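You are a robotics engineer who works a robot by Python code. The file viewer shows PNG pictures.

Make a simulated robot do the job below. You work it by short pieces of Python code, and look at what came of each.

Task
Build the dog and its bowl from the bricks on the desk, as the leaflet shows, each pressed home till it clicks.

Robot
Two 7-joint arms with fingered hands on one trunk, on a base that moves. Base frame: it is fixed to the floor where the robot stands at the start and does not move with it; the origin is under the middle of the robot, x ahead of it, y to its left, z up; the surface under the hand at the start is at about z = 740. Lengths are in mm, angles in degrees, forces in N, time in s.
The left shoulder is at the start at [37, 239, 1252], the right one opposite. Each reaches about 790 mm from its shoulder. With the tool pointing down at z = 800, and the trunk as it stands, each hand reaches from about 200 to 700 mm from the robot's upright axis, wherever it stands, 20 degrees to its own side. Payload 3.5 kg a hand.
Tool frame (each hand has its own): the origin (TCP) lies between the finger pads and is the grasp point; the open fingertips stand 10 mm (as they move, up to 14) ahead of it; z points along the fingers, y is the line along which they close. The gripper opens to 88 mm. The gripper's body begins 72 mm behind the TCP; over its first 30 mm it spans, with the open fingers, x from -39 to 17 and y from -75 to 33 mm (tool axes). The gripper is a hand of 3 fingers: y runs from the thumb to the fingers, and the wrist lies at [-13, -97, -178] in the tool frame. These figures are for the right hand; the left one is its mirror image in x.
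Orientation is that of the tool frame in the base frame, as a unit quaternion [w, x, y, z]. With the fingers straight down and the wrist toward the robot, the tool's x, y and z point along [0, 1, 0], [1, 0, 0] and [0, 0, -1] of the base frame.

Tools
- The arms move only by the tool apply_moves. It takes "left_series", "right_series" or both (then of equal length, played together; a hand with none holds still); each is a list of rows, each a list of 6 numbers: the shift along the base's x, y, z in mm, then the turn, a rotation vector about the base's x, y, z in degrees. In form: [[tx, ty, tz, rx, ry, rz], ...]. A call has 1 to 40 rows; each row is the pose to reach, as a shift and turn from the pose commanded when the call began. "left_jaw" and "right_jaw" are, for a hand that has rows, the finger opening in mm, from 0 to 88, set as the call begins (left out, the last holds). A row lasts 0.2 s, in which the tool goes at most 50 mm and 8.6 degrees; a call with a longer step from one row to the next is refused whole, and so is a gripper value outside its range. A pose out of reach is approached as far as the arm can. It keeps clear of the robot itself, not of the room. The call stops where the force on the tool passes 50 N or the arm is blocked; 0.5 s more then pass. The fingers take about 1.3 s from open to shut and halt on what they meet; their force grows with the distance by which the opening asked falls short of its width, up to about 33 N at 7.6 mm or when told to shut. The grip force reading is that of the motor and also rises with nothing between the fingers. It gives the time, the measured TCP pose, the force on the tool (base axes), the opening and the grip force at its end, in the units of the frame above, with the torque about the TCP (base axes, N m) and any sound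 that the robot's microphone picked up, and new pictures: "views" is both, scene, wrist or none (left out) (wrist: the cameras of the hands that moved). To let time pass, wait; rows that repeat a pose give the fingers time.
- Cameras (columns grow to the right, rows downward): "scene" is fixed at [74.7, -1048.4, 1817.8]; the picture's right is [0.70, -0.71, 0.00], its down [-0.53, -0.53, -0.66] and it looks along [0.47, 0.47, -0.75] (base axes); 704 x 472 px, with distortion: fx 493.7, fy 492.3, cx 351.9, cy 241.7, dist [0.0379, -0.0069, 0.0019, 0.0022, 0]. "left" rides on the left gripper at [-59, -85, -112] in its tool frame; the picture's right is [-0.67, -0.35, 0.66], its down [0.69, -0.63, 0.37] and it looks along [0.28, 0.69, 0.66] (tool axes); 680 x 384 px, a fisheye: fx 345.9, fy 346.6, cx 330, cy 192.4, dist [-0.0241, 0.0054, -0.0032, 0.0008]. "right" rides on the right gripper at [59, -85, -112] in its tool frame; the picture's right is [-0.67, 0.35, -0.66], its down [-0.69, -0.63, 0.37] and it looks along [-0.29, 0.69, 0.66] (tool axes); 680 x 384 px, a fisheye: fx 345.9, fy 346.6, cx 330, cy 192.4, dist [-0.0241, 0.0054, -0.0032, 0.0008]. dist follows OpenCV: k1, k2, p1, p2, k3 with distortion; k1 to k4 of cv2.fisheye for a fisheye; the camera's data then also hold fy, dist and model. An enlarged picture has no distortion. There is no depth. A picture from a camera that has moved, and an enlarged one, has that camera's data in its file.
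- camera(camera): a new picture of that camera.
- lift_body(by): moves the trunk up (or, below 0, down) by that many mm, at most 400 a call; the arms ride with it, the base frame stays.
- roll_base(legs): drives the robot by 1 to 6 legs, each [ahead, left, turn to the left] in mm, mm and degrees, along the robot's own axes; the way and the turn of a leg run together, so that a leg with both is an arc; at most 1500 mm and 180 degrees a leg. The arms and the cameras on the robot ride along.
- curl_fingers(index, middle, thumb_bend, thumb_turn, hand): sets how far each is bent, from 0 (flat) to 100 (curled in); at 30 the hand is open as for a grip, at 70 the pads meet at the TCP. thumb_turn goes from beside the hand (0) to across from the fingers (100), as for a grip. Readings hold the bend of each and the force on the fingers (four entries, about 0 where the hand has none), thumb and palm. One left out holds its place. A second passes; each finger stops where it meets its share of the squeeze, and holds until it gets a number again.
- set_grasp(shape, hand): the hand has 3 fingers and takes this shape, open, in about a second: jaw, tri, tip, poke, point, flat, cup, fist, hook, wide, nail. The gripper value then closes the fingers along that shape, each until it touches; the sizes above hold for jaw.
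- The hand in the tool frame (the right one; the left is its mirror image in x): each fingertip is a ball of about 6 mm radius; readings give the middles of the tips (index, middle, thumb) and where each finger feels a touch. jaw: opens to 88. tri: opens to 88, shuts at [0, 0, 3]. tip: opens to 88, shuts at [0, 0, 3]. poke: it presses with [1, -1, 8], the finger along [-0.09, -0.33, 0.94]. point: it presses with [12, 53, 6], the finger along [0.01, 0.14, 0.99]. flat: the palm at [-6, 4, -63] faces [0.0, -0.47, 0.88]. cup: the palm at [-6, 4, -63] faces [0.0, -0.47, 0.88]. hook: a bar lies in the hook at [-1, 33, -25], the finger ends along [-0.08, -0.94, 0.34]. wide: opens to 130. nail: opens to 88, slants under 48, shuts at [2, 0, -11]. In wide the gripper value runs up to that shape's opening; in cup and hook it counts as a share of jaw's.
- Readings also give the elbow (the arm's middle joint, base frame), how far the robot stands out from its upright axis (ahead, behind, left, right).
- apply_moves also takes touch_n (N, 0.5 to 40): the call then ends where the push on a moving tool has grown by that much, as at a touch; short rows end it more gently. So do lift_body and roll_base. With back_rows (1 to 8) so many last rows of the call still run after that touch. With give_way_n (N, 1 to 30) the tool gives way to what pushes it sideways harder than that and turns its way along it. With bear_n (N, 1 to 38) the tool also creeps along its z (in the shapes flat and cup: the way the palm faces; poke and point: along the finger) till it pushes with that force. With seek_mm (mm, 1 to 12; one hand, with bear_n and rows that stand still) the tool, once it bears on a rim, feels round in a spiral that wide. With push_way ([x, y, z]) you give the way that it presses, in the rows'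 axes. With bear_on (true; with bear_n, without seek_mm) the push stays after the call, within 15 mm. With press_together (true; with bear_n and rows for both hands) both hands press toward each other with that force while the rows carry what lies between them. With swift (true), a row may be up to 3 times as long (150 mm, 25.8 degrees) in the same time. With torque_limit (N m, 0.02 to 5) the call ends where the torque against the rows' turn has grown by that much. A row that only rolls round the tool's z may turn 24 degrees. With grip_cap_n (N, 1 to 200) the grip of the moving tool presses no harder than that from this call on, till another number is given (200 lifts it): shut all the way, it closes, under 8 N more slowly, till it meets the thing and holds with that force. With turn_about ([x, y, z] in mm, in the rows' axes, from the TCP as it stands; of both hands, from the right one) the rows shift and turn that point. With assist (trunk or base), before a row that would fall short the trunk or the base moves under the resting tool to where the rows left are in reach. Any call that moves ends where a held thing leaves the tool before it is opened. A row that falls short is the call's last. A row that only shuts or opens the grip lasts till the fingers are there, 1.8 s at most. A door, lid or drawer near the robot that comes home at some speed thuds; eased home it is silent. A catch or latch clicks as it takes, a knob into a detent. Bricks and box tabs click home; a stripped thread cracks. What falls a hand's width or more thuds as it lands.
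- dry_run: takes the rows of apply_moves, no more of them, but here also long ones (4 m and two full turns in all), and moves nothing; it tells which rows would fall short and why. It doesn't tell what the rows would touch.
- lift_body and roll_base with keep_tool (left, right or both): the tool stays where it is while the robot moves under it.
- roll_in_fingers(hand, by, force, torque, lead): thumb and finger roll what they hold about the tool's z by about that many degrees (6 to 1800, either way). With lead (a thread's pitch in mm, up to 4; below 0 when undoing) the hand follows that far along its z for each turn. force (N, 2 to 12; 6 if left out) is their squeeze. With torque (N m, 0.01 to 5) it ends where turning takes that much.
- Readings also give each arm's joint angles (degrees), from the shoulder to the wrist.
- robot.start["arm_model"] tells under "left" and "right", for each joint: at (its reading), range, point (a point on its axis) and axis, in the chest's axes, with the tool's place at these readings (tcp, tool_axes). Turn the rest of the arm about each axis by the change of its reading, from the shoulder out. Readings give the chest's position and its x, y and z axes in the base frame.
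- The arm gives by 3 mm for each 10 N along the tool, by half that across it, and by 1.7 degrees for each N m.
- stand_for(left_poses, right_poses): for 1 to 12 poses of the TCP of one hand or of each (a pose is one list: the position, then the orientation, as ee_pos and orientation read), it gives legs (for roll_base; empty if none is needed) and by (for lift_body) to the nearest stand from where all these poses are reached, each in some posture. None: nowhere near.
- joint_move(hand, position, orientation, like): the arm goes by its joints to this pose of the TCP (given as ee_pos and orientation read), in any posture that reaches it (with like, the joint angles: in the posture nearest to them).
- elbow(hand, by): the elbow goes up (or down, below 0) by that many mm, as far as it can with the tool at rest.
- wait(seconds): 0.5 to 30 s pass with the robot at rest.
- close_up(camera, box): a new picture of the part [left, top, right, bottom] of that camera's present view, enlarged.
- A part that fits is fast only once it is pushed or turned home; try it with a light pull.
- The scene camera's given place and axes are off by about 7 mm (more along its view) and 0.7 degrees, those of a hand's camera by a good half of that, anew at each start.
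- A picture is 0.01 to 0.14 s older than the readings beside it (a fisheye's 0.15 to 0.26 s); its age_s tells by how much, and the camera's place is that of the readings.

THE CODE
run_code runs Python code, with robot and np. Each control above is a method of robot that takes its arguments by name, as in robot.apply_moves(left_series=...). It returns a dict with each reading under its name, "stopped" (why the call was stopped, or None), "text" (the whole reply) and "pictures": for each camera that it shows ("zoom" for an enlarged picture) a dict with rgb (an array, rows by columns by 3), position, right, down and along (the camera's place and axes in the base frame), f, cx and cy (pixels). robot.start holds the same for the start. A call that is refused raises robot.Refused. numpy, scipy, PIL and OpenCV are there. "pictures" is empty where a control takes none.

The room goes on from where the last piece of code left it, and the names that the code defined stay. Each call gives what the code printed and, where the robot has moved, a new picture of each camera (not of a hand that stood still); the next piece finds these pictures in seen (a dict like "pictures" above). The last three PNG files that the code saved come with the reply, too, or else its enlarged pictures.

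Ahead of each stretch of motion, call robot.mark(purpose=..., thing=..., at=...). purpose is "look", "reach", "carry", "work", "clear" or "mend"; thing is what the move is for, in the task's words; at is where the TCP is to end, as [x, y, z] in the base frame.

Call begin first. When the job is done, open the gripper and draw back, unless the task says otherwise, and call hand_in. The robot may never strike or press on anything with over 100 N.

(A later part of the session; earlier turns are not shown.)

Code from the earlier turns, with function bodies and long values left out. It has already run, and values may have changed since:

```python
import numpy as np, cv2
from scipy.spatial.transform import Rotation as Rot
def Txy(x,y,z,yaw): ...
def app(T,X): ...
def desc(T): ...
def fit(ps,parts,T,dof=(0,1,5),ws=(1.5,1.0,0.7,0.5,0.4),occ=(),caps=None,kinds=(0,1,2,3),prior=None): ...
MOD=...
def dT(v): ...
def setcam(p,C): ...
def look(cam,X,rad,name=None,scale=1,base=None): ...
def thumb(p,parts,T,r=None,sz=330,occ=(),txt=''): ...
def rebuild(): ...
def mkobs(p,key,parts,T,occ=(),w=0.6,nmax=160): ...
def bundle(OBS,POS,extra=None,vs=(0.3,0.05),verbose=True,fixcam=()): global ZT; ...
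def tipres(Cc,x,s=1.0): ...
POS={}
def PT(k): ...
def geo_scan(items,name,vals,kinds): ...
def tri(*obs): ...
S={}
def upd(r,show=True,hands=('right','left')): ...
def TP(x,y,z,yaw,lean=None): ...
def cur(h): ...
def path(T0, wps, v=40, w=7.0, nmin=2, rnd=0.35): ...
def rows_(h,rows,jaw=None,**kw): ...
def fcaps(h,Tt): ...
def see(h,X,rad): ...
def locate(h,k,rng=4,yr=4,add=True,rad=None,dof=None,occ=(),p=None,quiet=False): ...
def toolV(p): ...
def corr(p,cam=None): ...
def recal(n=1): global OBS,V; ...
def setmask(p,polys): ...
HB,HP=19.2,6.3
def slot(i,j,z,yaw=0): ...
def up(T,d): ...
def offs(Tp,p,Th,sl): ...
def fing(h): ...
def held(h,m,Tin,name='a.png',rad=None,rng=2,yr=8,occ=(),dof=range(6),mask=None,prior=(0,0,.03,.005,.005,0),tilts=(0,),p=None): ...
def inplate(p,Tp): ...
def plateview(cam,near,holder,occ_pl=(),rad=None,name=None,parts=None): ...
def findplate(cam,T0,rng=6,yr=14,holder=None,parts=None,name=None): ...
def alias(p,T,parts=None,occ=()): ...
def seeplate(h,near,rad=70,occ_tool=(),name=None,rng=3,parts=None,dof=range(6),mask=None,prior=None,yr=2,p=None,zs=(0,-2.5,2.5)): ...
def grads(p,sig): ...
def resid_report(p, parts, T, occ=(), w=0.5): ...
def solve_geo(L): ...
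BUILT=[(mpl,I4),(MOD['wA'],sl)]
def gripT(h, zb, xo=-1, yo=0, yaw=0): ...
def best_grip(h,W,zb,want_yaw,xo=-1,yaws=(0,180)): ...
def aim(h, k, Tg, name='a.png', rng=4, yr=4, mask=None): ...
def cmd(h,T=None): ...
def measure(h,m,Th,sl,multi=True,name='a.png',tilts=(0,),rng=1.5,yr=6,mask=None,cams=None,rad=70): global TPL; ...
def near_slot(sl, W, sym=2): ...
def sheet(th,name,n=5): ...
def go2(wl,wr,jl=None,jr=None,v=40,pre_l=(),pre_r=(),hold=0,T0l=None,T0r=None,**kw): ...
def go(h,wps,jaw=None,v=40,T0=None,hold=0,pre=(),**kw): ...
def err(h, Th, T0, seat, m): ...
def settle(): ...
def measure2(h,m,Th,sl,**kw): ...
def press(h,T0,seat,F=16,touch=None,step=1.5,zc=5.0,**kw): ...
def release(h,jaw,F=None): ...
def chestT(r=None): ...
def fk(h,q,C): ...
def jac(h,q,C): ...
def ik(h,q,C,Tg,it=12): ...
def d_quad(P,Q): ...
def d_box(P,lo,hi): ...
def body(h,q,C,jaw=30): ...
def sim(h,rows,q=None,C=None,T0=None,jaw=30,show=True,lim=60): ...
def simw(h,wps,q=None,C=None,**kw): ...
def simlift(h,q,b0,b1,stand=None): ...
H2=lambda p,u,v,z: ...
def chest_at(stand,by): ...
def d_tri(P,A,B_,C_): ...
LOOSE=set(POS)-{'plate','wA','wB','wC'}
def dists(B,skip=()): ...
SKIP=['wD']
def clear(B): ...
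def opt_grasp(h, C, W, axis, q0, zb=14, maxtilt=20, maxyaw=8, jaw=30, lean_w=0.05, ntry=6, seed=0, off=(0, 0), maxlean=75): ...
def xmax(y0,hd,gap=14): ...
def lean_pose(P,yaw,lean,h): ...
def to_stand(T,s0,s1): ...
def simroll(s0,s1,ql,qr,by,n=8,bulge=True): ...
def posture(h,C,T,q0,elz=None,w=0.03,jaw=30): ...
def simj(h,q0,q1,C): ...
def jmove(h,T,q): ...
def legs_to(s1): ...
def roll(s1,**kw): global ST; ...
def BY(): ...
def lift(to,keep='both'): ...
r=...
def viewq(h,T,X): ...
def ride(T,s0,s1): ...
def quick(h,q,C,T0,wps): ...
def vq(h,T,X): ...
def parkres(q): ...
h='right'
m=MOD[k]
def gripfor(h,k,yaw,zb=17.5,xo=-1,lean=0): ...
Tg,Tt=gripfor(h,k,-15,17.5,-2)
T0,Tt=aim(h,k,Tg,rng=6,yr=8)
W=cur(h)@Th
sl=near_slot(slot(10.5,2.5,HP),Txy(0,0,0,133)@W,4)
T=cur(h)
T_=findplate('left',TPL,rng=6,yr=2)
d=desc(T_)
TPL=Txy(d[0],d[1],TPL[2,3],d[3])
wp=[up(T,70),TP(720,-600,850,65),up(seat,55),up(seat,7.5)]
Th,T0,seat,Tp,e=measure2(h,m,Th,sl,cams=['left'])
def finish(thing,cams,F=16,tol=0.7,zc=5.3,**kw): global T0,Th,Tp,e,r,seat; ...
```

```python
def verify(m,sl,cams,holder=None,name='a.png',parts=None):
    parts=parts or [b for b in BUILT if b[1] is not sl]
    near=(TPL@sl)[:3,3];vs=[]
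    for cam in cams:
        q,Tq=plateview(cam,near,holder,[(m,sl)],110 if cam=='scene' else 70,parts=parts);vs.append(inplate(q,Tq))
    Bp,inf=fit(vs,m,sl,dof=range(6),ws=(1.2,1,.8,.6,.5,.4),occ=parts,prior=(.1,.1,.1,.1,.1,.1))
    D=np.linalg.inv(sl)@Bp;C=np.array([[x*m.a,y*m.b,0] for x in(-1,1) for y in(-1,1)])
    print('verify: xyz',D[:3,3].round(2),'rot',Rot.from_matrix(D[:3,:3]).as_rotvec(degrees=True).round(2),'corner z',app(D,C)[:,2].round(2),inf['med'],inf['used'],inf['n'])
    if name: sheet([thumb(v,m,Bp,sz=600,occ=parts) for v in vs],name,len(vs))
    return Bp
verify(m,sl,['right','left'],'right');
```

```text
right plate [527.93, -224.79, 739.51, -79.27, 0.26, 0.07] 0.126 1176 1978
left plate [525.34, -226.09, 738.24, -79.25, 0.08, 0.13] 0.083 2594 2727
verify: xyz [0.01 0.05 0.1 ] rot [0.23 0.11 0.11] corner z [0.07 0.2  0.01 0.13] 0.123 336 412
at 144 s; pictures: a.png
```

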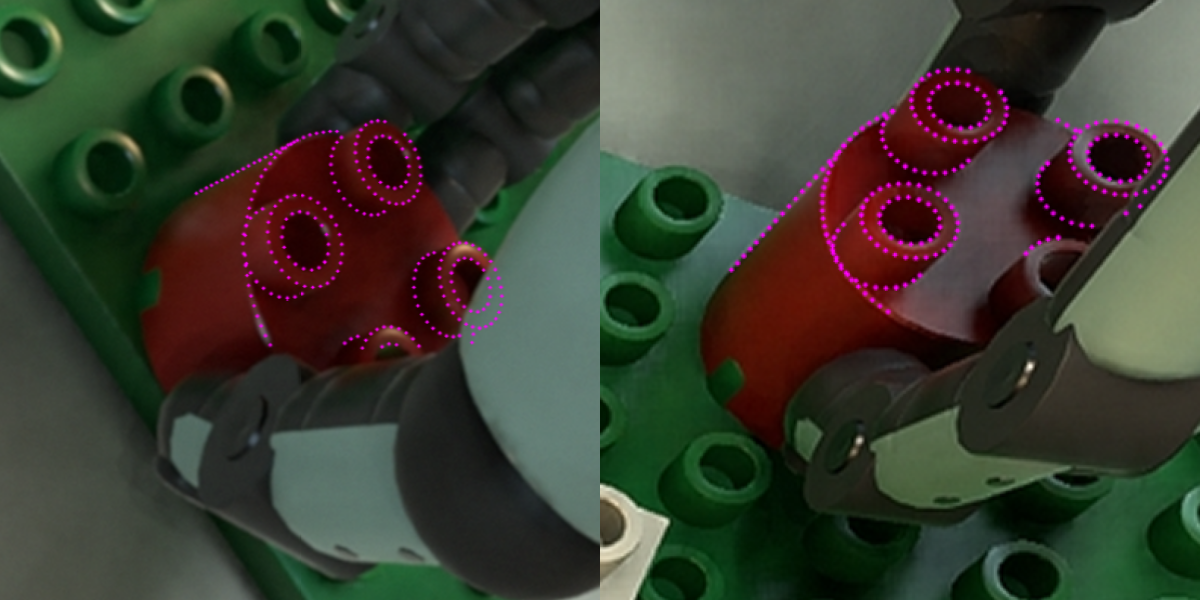

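```python
BUILT.append((m,sl));LOOSE.discard('red')
for kk in('o2','w23','o3','tail','pink','e1'): POS[kk]=POS[kk]+np.array([-2.5,2,0])
k='o2';m=MOD[k];SKIP[:]=['o2']
T=cur(h)
for ln in(10,18,-10):
    Tg,Tt=gripfor(h,k,POS[k][2]+90,17.5,-1,ln)
    print('lean',ln,Tt[:3,2].round(2))
    q,_,_=simw(h,[up(T,50),TP(720,-620,830,95),TP(880,-620,820,85),up(Tt,30),Tt],jaw=46)
    for i_ in(1.5,6.5):
        sl=near_slot(slot(i_,2.5,HP+HB,90),PT(k));seat=TPL@sl@np.linalg.inv(Tg)
        print('  slot',i_,end=' ');simw(h,[up(Tt,50),TP(880,-630,830,85),TP(700,-600,850,95),up(seat,50),seat],q)
```

```text
lean 10 [-0.17  0.02 -0.98]
right ikerr 38.1 elbow [ 662. -602. 1003.] wrist [ 937. -651.  938.] q [ 87.  30. -55.   5. 141. -96. -60.] {'leaflet': (46, 'finger'), 'w23': (39, 'finger'), 'ear2': (51, 'finger'), 'build': (3, 'finger')}
  slot 1.5 right ikerr 25.7 elbow [ 644. -528.  955.] wrist [ 576. -249.  956.] q [ 84.  14. -76. 104.  90. -64.  28.] {'leaflet': (51, 'finger'), 'w23': (48, 'finger'), 'ear2': (54, 'finger'), 'build': (5, 'finger')}
  slot 6.5 right ikerr 25.7 elbow [ 646. -610.  953.] wrist [ 591. -328.  956.] q [ 79.  29. -75. 117.  91. -64.  25.] {'leaflet': (51, 'finger'), 'w23': (48, 'finger'), 'ear2': (54, 'finger'), 'build': (5, 'finger')}
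lean 18 [-0.31  0.04 -0.95]
right ikerr 54.7 elbow [ 658. -624.  998.] wrist [ 938. -653.  938.] q [ 85.  33. -57.  14. 143. -98. -51.] {'leaflet': (46, 'finger'), 'w23': (44, 'finger'), 'build': (3, 'finger')}
  slot 1.5 right ikerr 36.8 elbow [ 646. -528.  961.] wrist [ 600. -245.  948.] q [ 86.  14. -77.  99. 101. -60.  21.] {'leaflet': (51, 'finger'), 'w23': (52, 'finger'), 'build': (4, 'finger')}
  slot 6.5 right ikerr 36.8 elbow [ 649. -608.  960.] wrist [ 615. -323.  948.] q [ 81.  29. -76. 112. 103. -61.  18.] {'leaflet': (51, 'finger'), 'w23': (52, 'finger'), 'build': (4, 'finger')}
lean -10 [ 0.17 -0.02 -0.98]
right ikerr 0.1 elbow [ 646. -659.  980.] wrist [ 929. -651.  933.] q [ 79.  38. -47.  29. 126. -80. -65.] {'leaflet': (46, 'finger'), 'w23': (36, 'finger'), 'ear2': (24, 'finger'), 'build': (3, 'finger')}
  slot 1.5 right ikerr 0.1 elbow [ 626. -522.  919.] wrist [ 514. -261.  960.] q [ 78.  11. -75. 114.  67. -80.  39.] {'leaflet': (51, 'finger'), 'w23': (46, 'finger'), 'ear2': (29, 'finger'), 'build': (7, 'finger')}
  slot 6.5 right ikerr 0.1 elbow [ 625. -605.  909.] wrist [ 529. -339.  960.] q [ 71.  25. -73. 128.  68. -82.  36.] {'leaflet': (51, 'finger'), 'w23': (46, 'finger'), 'ear2': (29, 'finger'), 'build': (7, 'finger')}
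at 144 s; pictures: none, as the robot has not moved
```

```python
Tg,Tt=gripfor(h,k,POS[k][2]+90,17.5,-1,-14)
robot.mark(purpose='clear',thing='red round brick',at=[float(v) for v in up(T,50)[:3,3]])
release(h,46)
robot.mark(purpose='reach',thing='orange 2x4 brick',at=[float(v) for v in Tt[:3,3]])
T=cur(h);wp=[up(T,50),TP(720,-630,830,95),lean_pose((880,-625,820),85,-12,h),up(Tt,30)]
simw(h,wp,jaw=46)
go(h,wp);settle()
T0,Tt=aim(h,k,Tg,rng=6,yr=6)
```

```text
t 145.0 stopped None
  right [539.2, -305.1, 762.5] [ 1.177e+02 -1.000e-01  1.000e+00] F [-0.2, 0.0, 0.2] T [-0.02, 0.0, 0.0] w 40.9 g 0.0 elb [611.5, -672.6, 908.7]
  > right joints allow a turn about the tool's z of : [100.0, -250.0]
right ikerr 0.1 elbow [ 633. -694.  980.] wrist [ 917. -650.  962.] q [ 75.  44. -44.  45. 121. -76. -59.] {'leaflet': (53, 'finger'), 'w23': (48, 'finger'), 'ear2': (32, 'finger'), 'build': (3, 'finger')}
t 149.8 stopped None
  right [961.1, -557.5, 784.8] [ 82.   -0.  -13.8] F [-0.5, -0.5, -0.3] T [0.05, 0.0, 0.01] w 45.4 g 0.0 elb [629.0, -698.0, 977.0]
  > right joints allow a turn about the tool's z of : [180.0, -10.0]
o2 [962.95, -557.24, 739.69, -8.26, 0.0, 0.0] d [0.63 0.94 0.96] 0.072 539 578
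at 150 s; pictures: scene, right, a.png
```

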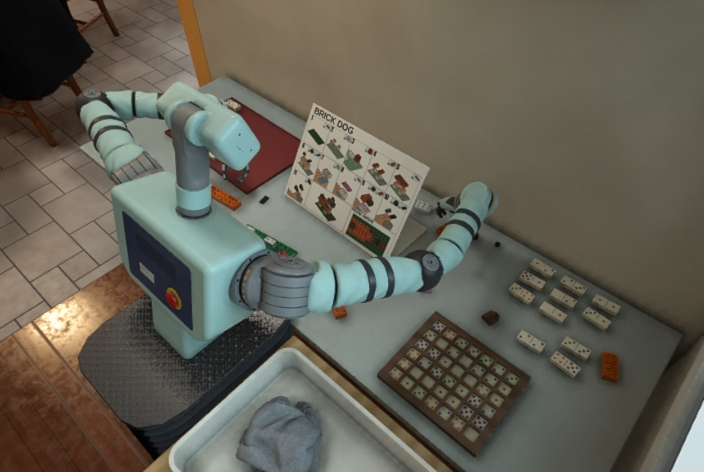

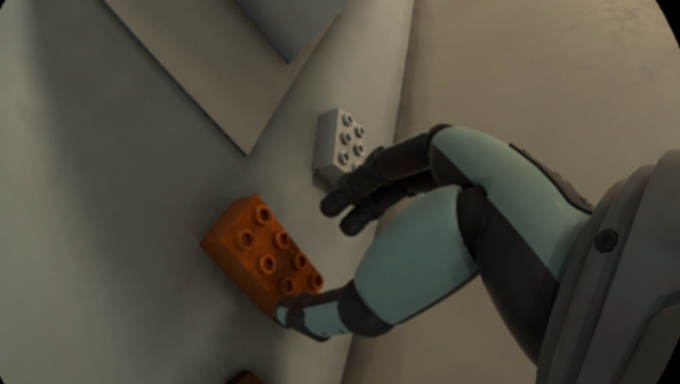

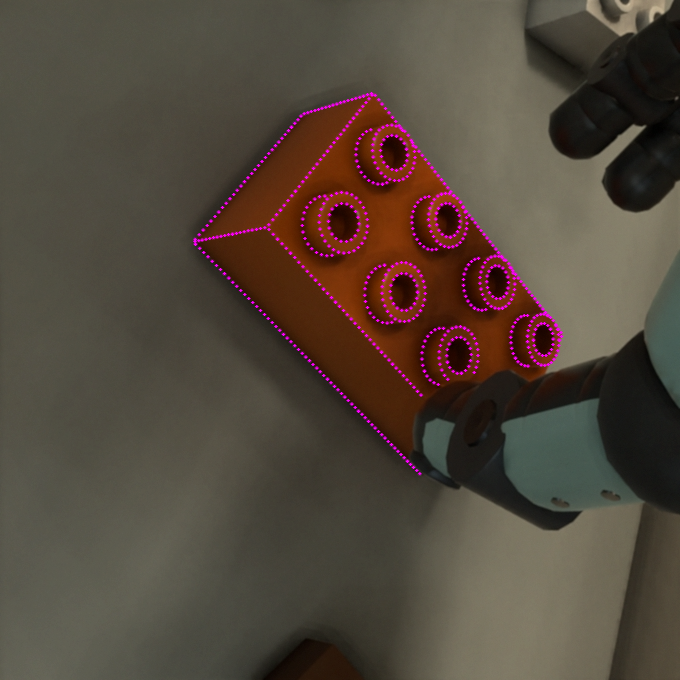

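```python
def relocate(h,kk,**kw):
    p_,T_=locate(h,kk,add=False,**kw);d=desc(T_);POS[kk]=np.array([d[0],d[1],d[3]]);return p_,T_
relocate(h,'w23',rng=6,yr=6)
go(h,Tt,T0=T0,v=22)
rows_(h,[[0,0,0]],jaw=0,grip_cap_n=12)
settle()
Th,ph=held(h,m,Tg,yr=6)
sl=near_slot(slot(1.5,2.5,HP+HB,90),cur(h)@Th);seat=TPL@sl@np.linalg.inv(Th);print(desc(seat))
T=cur(h);wp=[up(T,55),lean_pose((880,-635,835),85,-14,h),lean_pose((690,-590,850),95,-14,h),up(seat,55),up(seat,7.5)]
simw(h,wp,jaw=30)
```

```text
right w23 [978.82, -450.21, 740.32, -72.48, 0.0, 0.0] d [0.64 0.31 1.59] 0.062 402 429
t 151.4 stopped None
  right [959.2, -559.2, 756.5] [ 81.7  -0.1 -14.2] F [0.1, 0.5, -0.3] T [0.0, 0.04, -0.01] w 45.4 g 0.0 elb [627.7, -695.0, 963.1]
  > right joints allow a turn about the tool's z of : [40.0, -10.0]
t 152.9 stopped None
  right [959.3, -559.1, 756.4] [ 81.7  -0.1 -14.2] F [-0.4, 0.6, -0.8] T [0.02, -0.01, 0.01] w 27.4 g 11.6 elb [627.5, -694.8, 959.3]
  > left_mean force : [-0.1, 0.07, -0.13]
  > right_mean force : [0.24, -0.06, 0.18]
  > right_touch : [[4.3, 14.6, 2.8], [-9.1, 14.9, 3.3], [-0.3, -17.5, 1.8]]
  > right joints allow a turn about the tool's z of : [40.0, -10.0]
held: world [963.08, -558.53, 739.32, -8.46, 0.4, -0.54] tool [2.69, -0.27, 17.38, -179.95, -14.58, 179.4] 0.064 368 445 0.0482
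[514.31, -162.13, 782.5, -169.4, 14.58, 179.4]
right ikerr 0.1 elbow [ 618. -520.  904.] wrist [ 501. -265.  964.] q [ 75.   9. -74. 117.  63. -87.  40.] {'leaflet': (52, 'finger'), 'w23': (51, 'finger'), 'ear2': (31, 'finger'), 'build': (13, 'finger')}
at 153 s; pictures: scene, right, a.png
```

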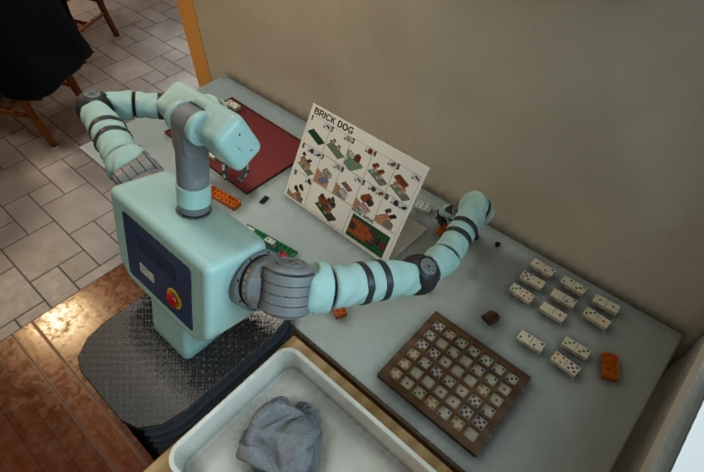

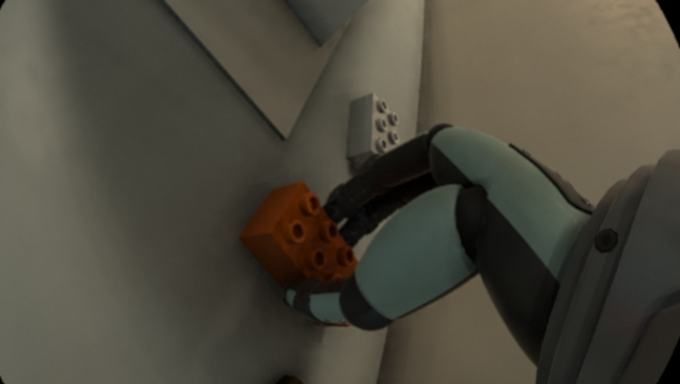

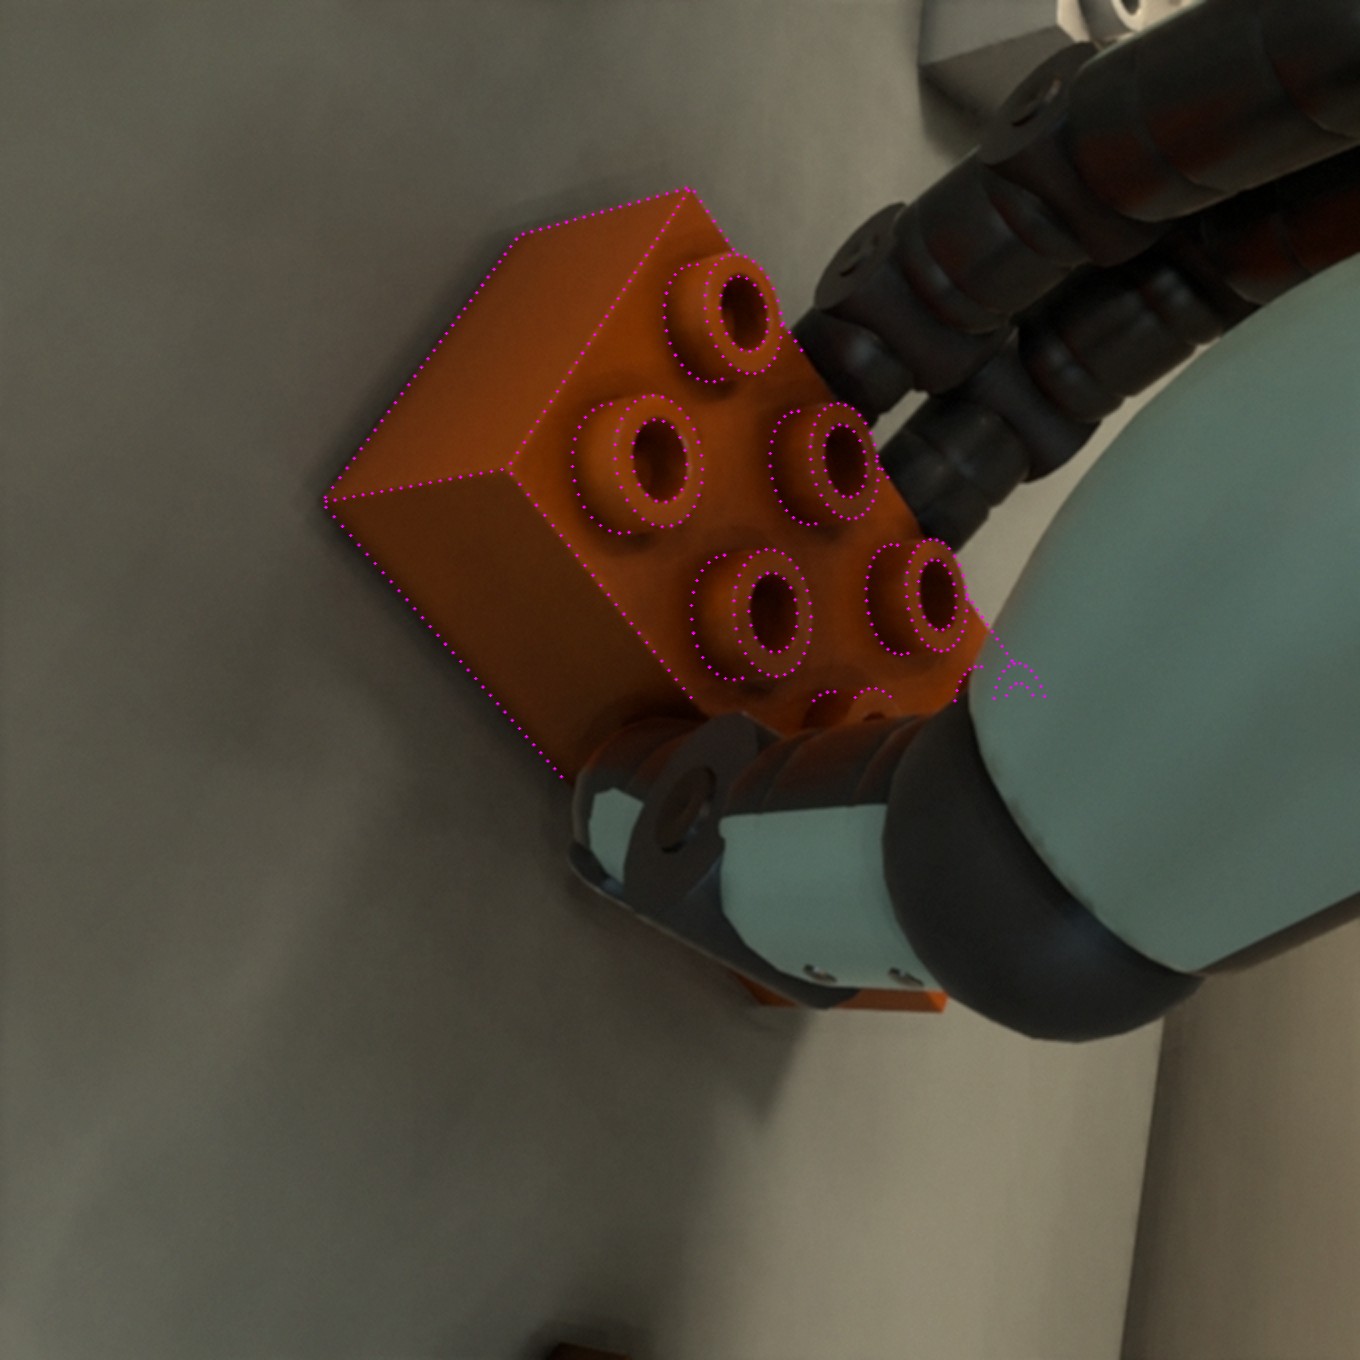

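```python
robot.mark(purpose='carry',thing='orange 2x4 brick onto the rear legs',at=[float(v) for v in seat[:3,3]])
go(h,wp)
Th,T0,seat,Tp,e=measure2(h,m,Th,sl,cams=['left'])
```

```text
t 159.0 stopped None
  right [514.9, -163.3, 788.8] [100.8  -0.4 -14.8] F [0.4, 0.1, -0.4] T [-0.02, -0.03, -0.02] w 27.3 g 11.7 elb [623.2, -521.0, 910.3]
  > right_touch : [[4.7, 14.8, 2.5], [-8.1, 14.9, 3.1], [0.7, -17.7, 1.8]]
  > right joints allow a turn about the tool's z of : [50.0, -110.0]
plate [528.36, -226.22, 739.09, -79.09, -0.05, 0.05] 0.074 1651 1862 age 0.189
held: world [518.01, -163.01, 772.56, 9.47, -2.4, 0.22] tool [2.11, -0.7, 17.27, -178.81, -12.41, 179.4] 0.068 371 445 0.0485
 single brick - seat: xyz [1.79 0.34 8.03] rot [ 0.69 -2.26 -1.44]
left plate [525.62, -226.49, 738.17, -79.15, 0.06, 0.07] 0.093 2786 3038
 multi 0.077 brick - seat: xyz [1.52 0.2  8.17] rot [ 0.68 -2.03 -1.23]
 miss,zmin,zmax [1.78, 7.25, 9.09] F [0.9, -0.6, 0.0]
at 160 s; pictures: scene, right, a.png
```

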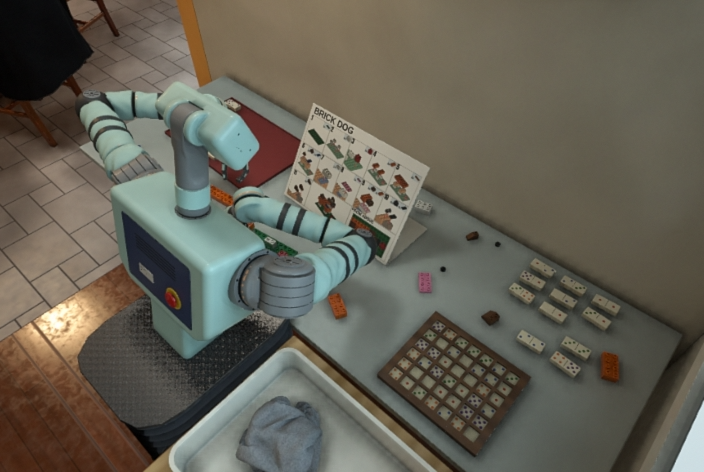

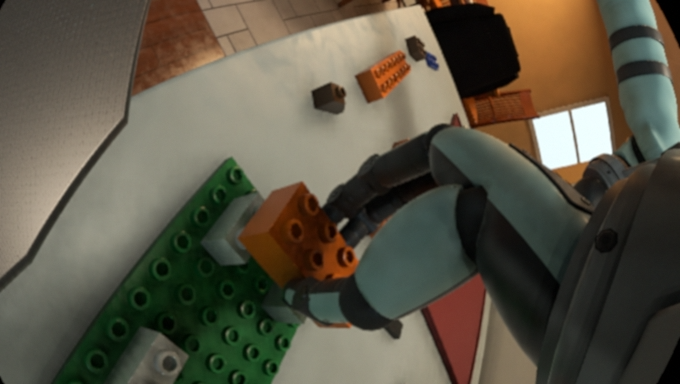

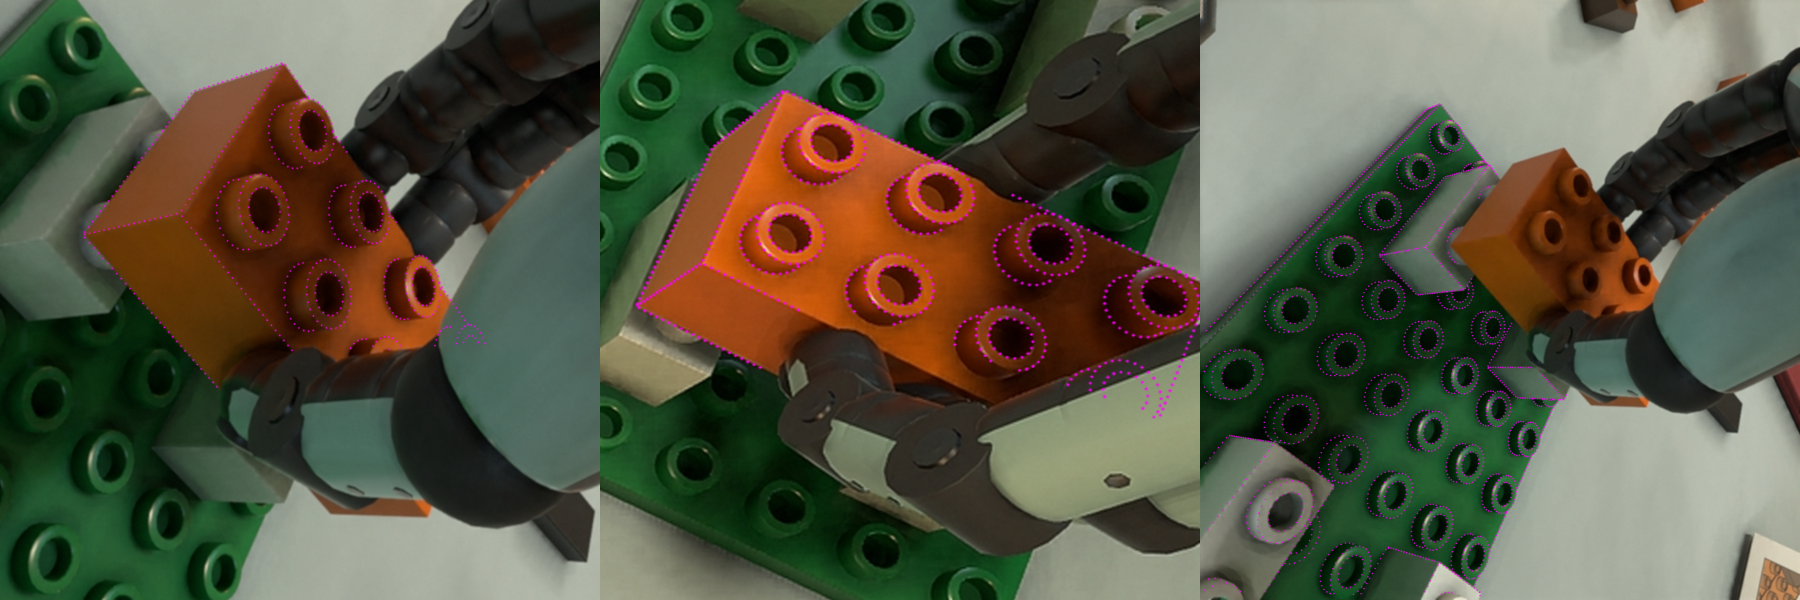

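```python
finish('orange 2x4 brick on the rear legs',['left'],F=18)
verify(m,sl,['right','left'],'right');
```

```text
t 160.3 stopped None
  right [514.3, -160.9, 786.9] [ 1.02e+02  1.00e-01 -1.27e+01] F [-1.0, 0.1, 0.7] T [-0.02, 0.01, -0.01] w 27.3 g 12.2 elb [619.6, -519.5, 912.6]
  > right_touch : [[5.0, 14.3, 3.5], [-8.6, 15.1, 3.7], [1.0, -17.1, 2.3]]
  > right joints allow a turn about the tool's z of : [60.0, -110.0]
plate [529.37, -224.9, 739.98, -79.09, -0.1, -0.01] 0.08 1646 1876 age 0.189
held: world [518.66, -161.28, 770.6, 12.07, -0.33, -0.52] tool [1.73, -0.69, 17.24, 179.92, -12.34, 179.47] 0.067 378 444 0.0486
 single brick - seat: xyz [1.41 0.73 5.24] rot [-0.34 -0.42  1.15]
left plate [525.61, -226.49, 738.27, -79.15, 0.06, 0.06] 0.095 2745 2963
 multi 0.082 brick - seat: xyz [1.21 0.54 5.4 ] rot [-0.47 -0.27  1.3 ]
 miss,zmin,zmax [1.68, 5.26, 5.54] F [0.6, 0.8, -0.6]
right plate [529.37, -224.88, 739.94, -79.08, -0.07, -0.0] 0.075 1538 1754
left plate [525.62, -226.48, 738.25, -79.15, 0.05, 0.04] 0.093 2749 2996
verify: xyz [ 0.38 -1.24  0.85] rot [-2.47 -0.79  0.57] corner z [ 1.09 -0.26  1.96  0.6 ] 0.169 364 1007
at 161 s; pictures: scene, a.png
```

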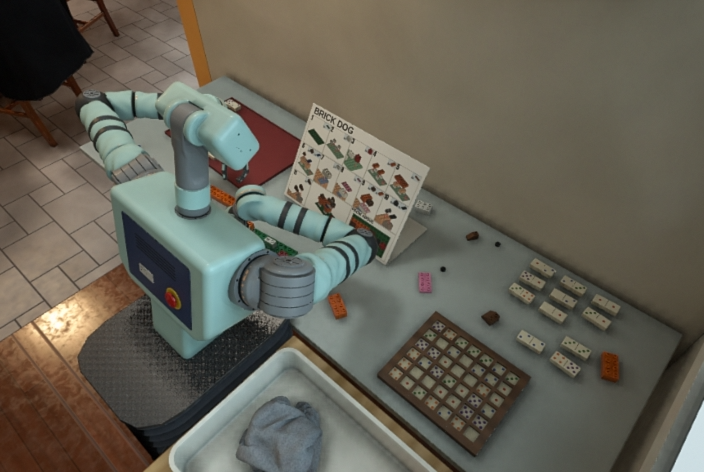

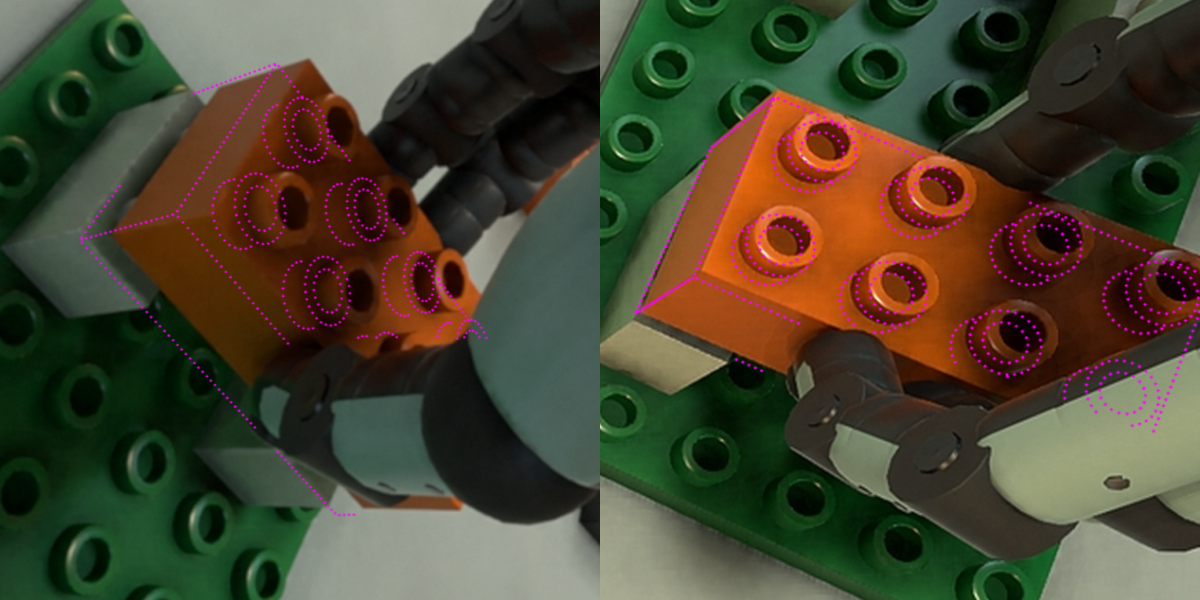

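```python
Th,T0,seat,Tp=measure(h,m,Th,sl,cams=['left']);print(err(h,Th,T0,seat,m));fing(h)
```

```text
plate [529.35, -224.89, 739.97, -79.09, -0.09, 0.0] 0.075 1609 1854 age 0.189
held: world [518.67, -161.32, 770.66, 12.06, -0.4, -0.57] tool [1.71, -0.73, 17.18, 179.93, -12.27, 179.41] 0.065 382 444 0.0489
 single brick - seat: xyz [1.44 0.68 5.29] rot [-0.39 -0.48  1.15]
left plate [525.62, -226.47, 738.26, -79.15, 0.06, 0.04] 0.093 2732 2952
 multi 0.082 brick - seat: xyz [1.23 0.54 5.43] rot [-0.48 -0.32  1.34]
(np.float64(1.72), np.float64(5.27), np.float64(5.59))
  tips [[5.3, 18.0, 3.0], [-10.1, 19.2, 3.0], [0.1, -20.8, 1.7]] touch [[5.0, 15.3, 3.8], [-9.8, 14.6, 3.3], [-0.4, -17.1, 1.2]] ff [7.0, 4.4, 0.1, 0.0, 11.3, 0.1] bend [59.0, 59.0, 57.0, 100.0]
at 161 s; pictures: a.png
```

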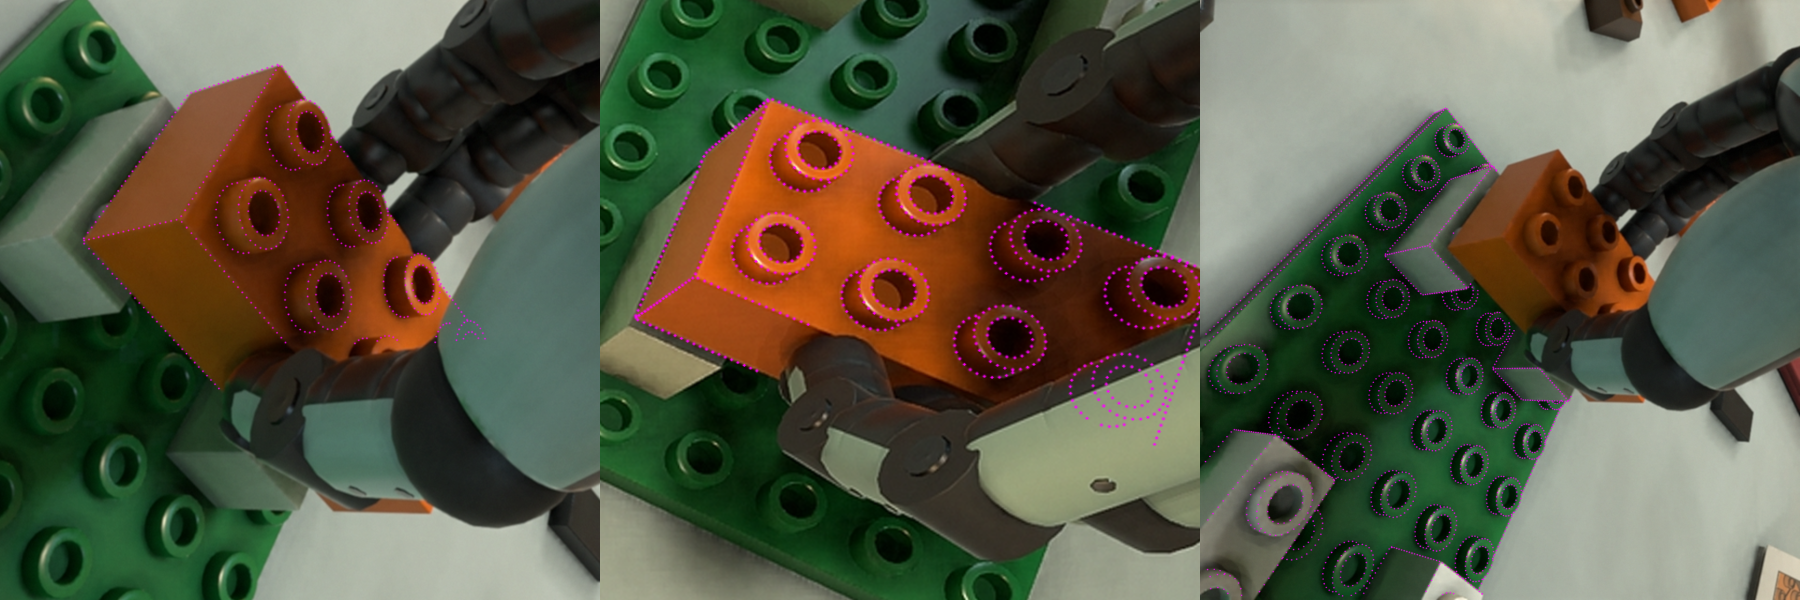

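```python
finish('orange 2x4 brick on the rear legs',['left'],F=18,zc=4.9,tol=0.9)
if 'heard' in r: verify(m,sl,['right','left'],'right')
```

```text
t 161.4 stopped None
  right [513.2, -163.0, 787.0] [101.   -0.4 -12.4] F [-0.7, 0.7, -0.7] T [0.03, -0.01, 0.02] w 27.3 g 12.1 elb [619.6, -525.6, 910.4]
  > right_touch : [[4.7, 15.0, 3.2], [-9.9, 14.8, 3.4], [0.7, -17.3, 2.3]]
  > right joints allow a turn about the tool's z of : [60.0, -110.0]
plate [529.15, -225.41, 739.17, -79.06, -0.18, -0.05] 0.078 1623 1818 age 0.172
held: world [517.33, -162.43, 769.46, 11.09, 0.02, -0.26] tool [1.71, -0.7, 17.22, 179.93, -12.32, 179.42] 0.063 376 444 0.0484
 single brick - seat: xyz [0.32 0.06 4.98] rot [-0.07 -0.04  0.15]
left plate [525.65, -226.48, 738.18, -79.15, 0.06, 0.06] 0.095 2833 3062
 multi 0.083 brick - seat: xyz [ 0.08 -0.14  5.16] rot [-0.17  0.16  0.33]
 miss,zmin,zmax [0.31, 5.06, 5.25] F [-0.5, 0.3, -0.8]
t 163.9 stopped None
  right [511.9, -162.8, 781.0] [100.5  -0.8 -12.8] F [1.4, -1.7, 13.1] T [-0.04, -0.05, -0.04] w 28.1 g 12.0 elb [619.1, -524.6, 906.7]
  > right_touch : [[5.3, 14.7, 3.3], [-8.8, 13.1, 2.0], [-0.8, -16.7, 1.7]]
  > right joints allow a turn about the tool's z of : [60.0, -110.0]
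  > heard : click
plate [528.7, -226.07, 739.92, -78.94, -0.09, 0.06] 0.076 1503 1685 age 0.183
held: world [516.62, -163.17, 765.37, 11.19, -0.52, -0.15] tool [0.71, -1.4, 14.71, 179.25, -12.33, 179.23] 0.072 331 400 0.0478
 single brick - seat: xyz [0.23 0.05 0.05] rot [ 0.03 -0.46  0.13]
left plate [525.46, -227.05, 738.23, -79.01, 0.05, 0.07] 0.098 2796 3031
 multi 0.076 brick - seat: xyz [ 0.07 -0.01  0.08] rot [-0.01 -0.31  0.23]
 miss,zmin,zmax [0.15, -0.05, 0.21] F [1.5, -0.6, 12.9]
right plate [528.73, -226.06, 739.88, -78.93, -0.07, 0.06] 0.074 1510 1694
left plate [525.43, -227.04, 738.22, -79.02, 0.05, 0.07] 0.094 2808 3047
verify: xyz [ 0.03 -0.02  0.06] rot [-0.07 -0.27  0.22] corner z [-0.07 -0.11  0.23  0.19] 0.08 796 951
at 164 s; pictures: scene, right, a.png
```

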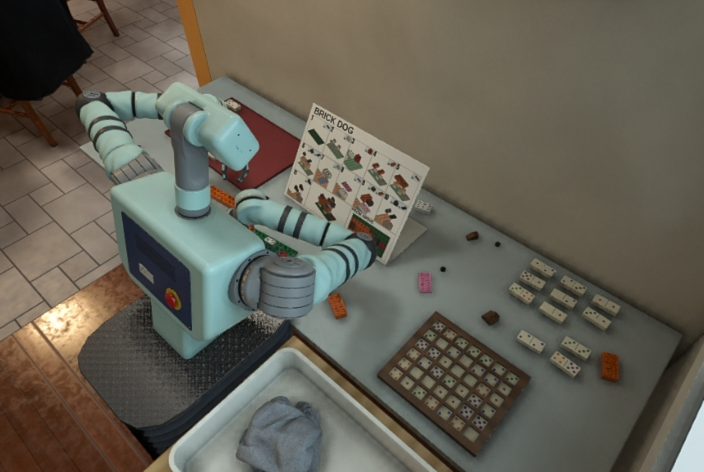

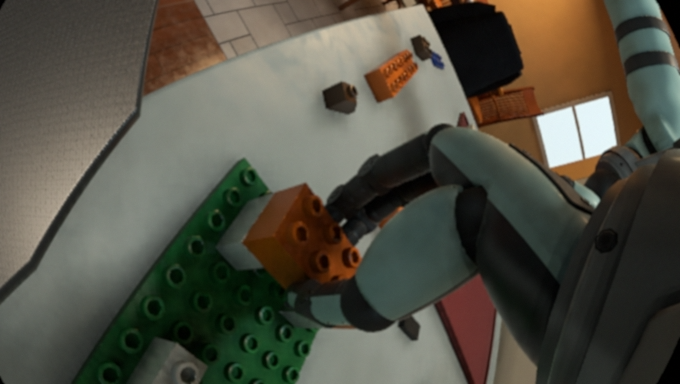

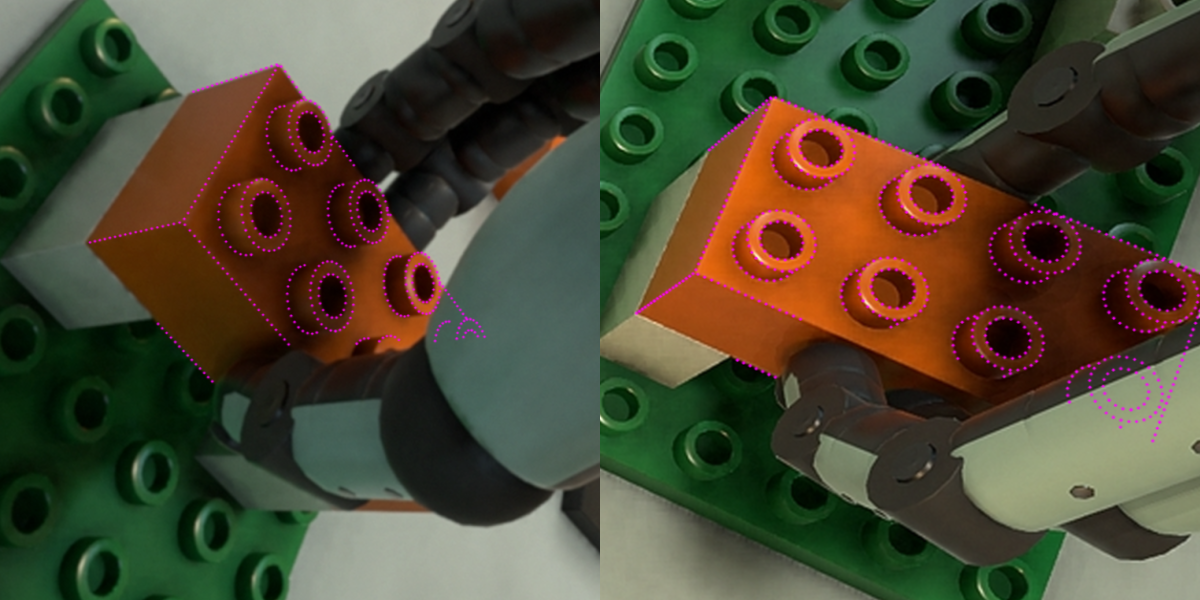

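```python
BUILT.append((m,sl));LOOSE.discard('o2')
k='o1';m=MOD[k];SKIP[:]=['o1'];T=cur(h)
for yw,ln in((POS[k][2]+270,0),(POS[k][2]+270,-12),(POS[k][2]+270,12)):
    Tg,Tt=gripfor(h,k,yw,17.5,-1,ln)
    print('lean',ln,Tt[:3,2].round(2))
    q,_,_=simw(h,[up(T,45),lean_pose((570,-350,840),120,ln,h),up(Tt,45),Tt],jaw=46)
    sl=near_slot(slot(6.5,2.5,HP+HB,90),Txy(0,0,0,-54)@PT(k));seat=TPL@sl@np.linalg.inv(Tg)
    print('  slot',desc(seat),end=' ');simw(h,[up(Tt,70),up(seat,45),seat],q)
```

```text
lean 0 [ 0.  0. -1.]
right ikerr 0.1 elbow [ 527. -820.  966.] wrist [ 637. -556.  934.] q [ 51.  68. -54. 129. 134. -99. -56.] {'build': (6, 'finger')}
  slot [530.79, -241.96, 782.61, -168.94, 0.0, -180.0] right ikerr 0.1 elbow [ 627. -610.  914.] wrist [ 562. -335.  960.] q [ 72.  26. -70. 123.  80. -77.  30.] {'build': (6, 'finger')}
lean -12 [ 0.09  0.19 -0.98]
right ikerr 0.1 elbow [ 497. -844.  986.] wrist [ 621. -591.  933.] q [ 45.  76. -51. 132. 130. -85. -75.] {'build': (6, 'finger')}
  slot [530.2, -242.08, 782.33, -168.94, 12.0, -180.0] right ikerr 0.1 elbow [ 622. -606.  904.] wrist [ 525. -342.  959.] q [ 70.  25. -72. 129.  67. -83.  35.] {'build': (7, 'finger')}
lean 12 [-0.09 -0.19 -0.98]
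right ikerr 0.1 elbow [ 557. -792.  957.] wrist [ 653. -522.  928.] q [  58.   62.  -60.  124.  140. -110.  -41.] {'build': (6, 'finger')}
  slot [531.42, -241.84, 782.75, -168.94, -12.0, -180.0] right ikerr 0.1 elbow [ 629. -611.  916.] wrist [ 598. -327.  954.] q [ 72.  26. -68. 116.  95. -74.  23.] {'build': (5, 'finger')}
at 164 s; pictures: none, as the robot has not moved
```

```python
Tg,Tt=gripfor(h,k,POS[k][2]+270,17.5,-1,0)
robot.mark(purpose='clear',thing='orange 2x4 brick',at=[float(v) for v in up(T,45)[:3,3]])
release(h,46)
robot.mark(purpose='reach',thing='second orange 2x4 brick',at=[float(v) for v in Tt[:3,3]])
T=cur(h);wp=[up(T,45),TP(560,-380,830,125),up(Tt,30)]
simw(h,wp,jaw=46)
go(h,wp);settle()
T0,Tt=aim(h,k,Tg,rng=6,yr=6)
```

```text
t 165.4 stopped None
  right [511.8, -162.9, 781.3] [100.3  -0.5 -12.7] F [-0.4, 0.0, 0.3] T [0.03, -0.01, 0.02] w 40.6 g 0.1 elb [618.9, -522.1, 903.8]
  > right joints allow a turn about the tool's z of : [60.0, -110.0]
right ikerr 0.1 elbow [ 534. -823.  992.] wrist [ 637. -556.  964.] q [ 56.  72. -55. 132. 139. -98. -55.] {'build': (6, 'finger')}
t 169.2 stopped None
  right [543.6, -526.7, 787.0] [155.1  -0.3   0.2] F [-0.8, -0.1, 0.2] T [0.0, -0.05, 0.0] w 44.9 g 0.1 elb [530.6, -822.0, 990.1]
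  > right joints allow a turn about the tool's z of : [50.0, -120.0]
o1 [543.62, -525.46, 739.19, -114.82, 0.0, 0.0] d [-0.92  0.94  0.47] 0.071 498 548
at 170 s; pictures: scene, right, a.png
```

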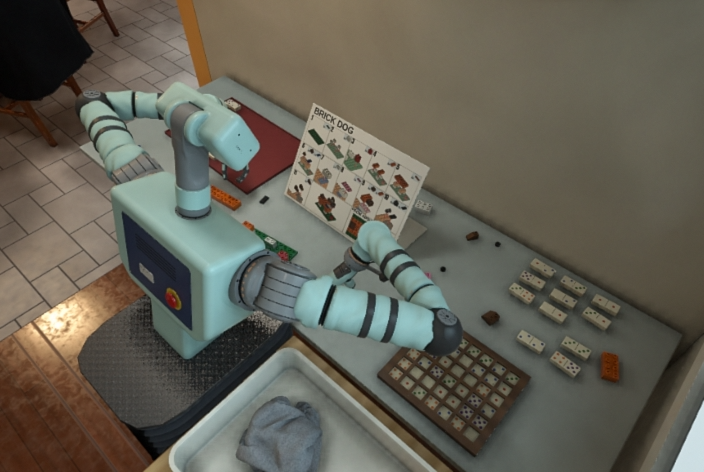

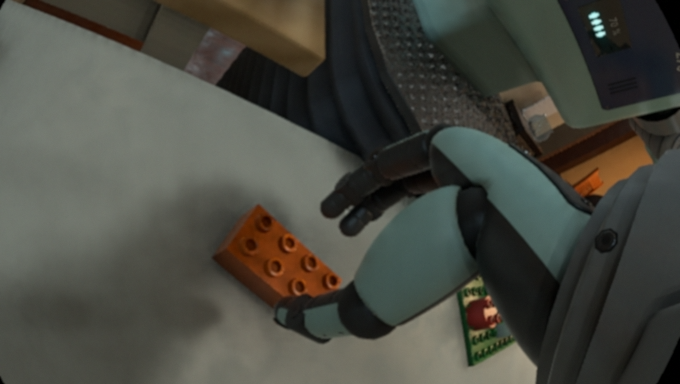

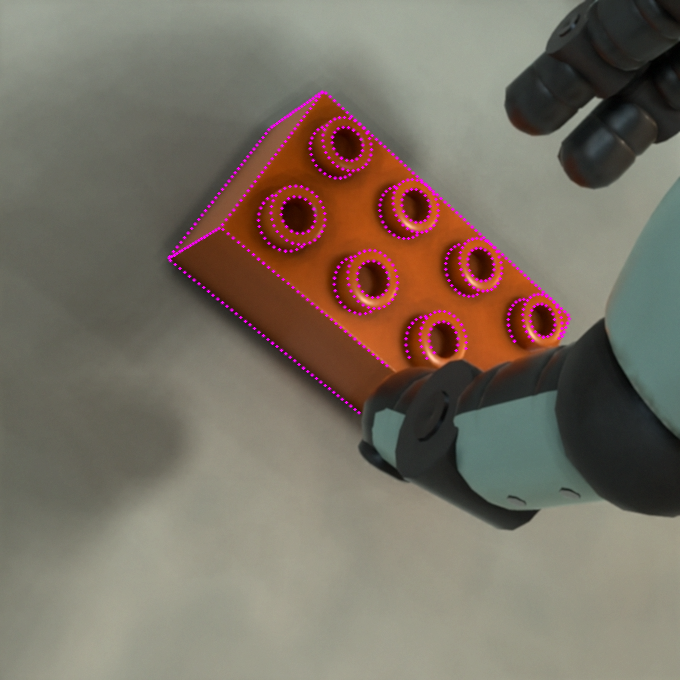

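```python
go(h,Tt,T0=T0,v=22)
rows_(h,[[0,0,0]],jaw=0,grip_cap_n=12)
settle()
Th,ph=held(h,m,Tg,yr=6,name=None)
assert abs(S['right_grip_width']-28)<3.5
sl=near_slot(slot(6.5,2.5,HP+HB,90),Txy(0,0,0,-54)@cur(h)@Th);seat=TPL@sl@np.linalg.inv(Th);print(desc(seat))
T=cur(h);wp=[up(T,65),up(seat,45),up(seat,7.5)]
simw(h,wp,jaw=30)
robot.mark(purpose='carry',thing='second orange 2x4 brick onto the front legs',at=[float(v) for v in seat[:3,3]])
go(h,wp)
Th,T0,seat,Tp,e=measure2(h,m,Th,sl,cams=['left'])
```

```text
t 170.7 stopped None
  right [541.4, -525.7, 755.7] [ 1.552e+02 -1.000e-01 -2.000e-01] F [-0.3, 0.3, 0.3] T [-0.01, 0.03, -0.01] w 44.9 g 0.1 elb [526.3, -819.8, 969.9]
  > right joints allow a turn about the tool's z of : [60.0, -120.0]
t 172.0 stopped None
  right [541.6, -525.7, 756.0] [ 1.551e+02 -1.000e-01 -2.000e-01] F [0.6, -0.1, 0.6] T [0.02, 0.0, 0.0] w 28.8 g 12.0 elb [526.3, -819.8, 969.9]
  > left_mean force : [-0.11, 0.23, -0.24]
  > right_mean force : [-0.09, 0.13, -0.02]
  > right_touch : [[5.2, 15.0, 3.3], [-9.6, 14.7, 3.4], [-0.4, -16.9, 2.1]]
  > right joints allow a turn about the tool's z of : [60.0, -120.0]
held: world [543.46, -524.39, 739.97, -114.72, 0.58, 0.45] tool [-1.42, -0.5, 17.1, -0.12, -0.37, -179.39] 0.069 380 465 0.0493
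[530.42, -241.7, 782.22, -169.05, -0.37, 179.39]
right ikerr 0.1 elbow [ 632. -611.  918.] wrist [ 563. -336.  966.] q [ 73.  26. -69. 124.  81. -77.  31.] {'build': (13, 'finger')}
t 175.5 stopped None
  right [531.1, -242.4, 789.9] [100.9  -0.4   0.5] F [0.3, -0.1, -0.8] T [0.02, 0.03, 0.03] w 27.3 g 11.5 elb [629.4, -615.8, 921.8]
  > right_touch : [[4.5, 14.9, 2.8], [-9.0, 15.2, 3.0], [0.1, -16.6, 2.2]]
  > right joints allow a turn about the tool's z of : [70.0, -270.0]
plate [529.0, -225.96, 739.41, -78.95, 0.09, 0.04] 0.102 2526 2923 age 0.191
held: world [534.54, -242.16, 772.54, -169.95, -0.7, 0.03] tool [-0.73, -0.82, 17.32, 0.84, 0.24, -179.49] 0.055 363 455 0.0508
 single brick - seat: xyz [ 2.48 -0.46  7.65] rot [-0.25  0.71 -1.  ]
left plate [525.5, -226.74, 738.18, -78.99, 0.06, 0.17] 0.1 2568 2885
 multi 0.085 brick - seat: xyz [ 2.44 -0.62  7.78] rot [-0.39  0.77 -0.95]
 miss,zmin,zmax [2.81, 7.4, 8.15] F [1.0, -0.3, -0.7]
at 176 s; pictures: scene, right, a.png
```

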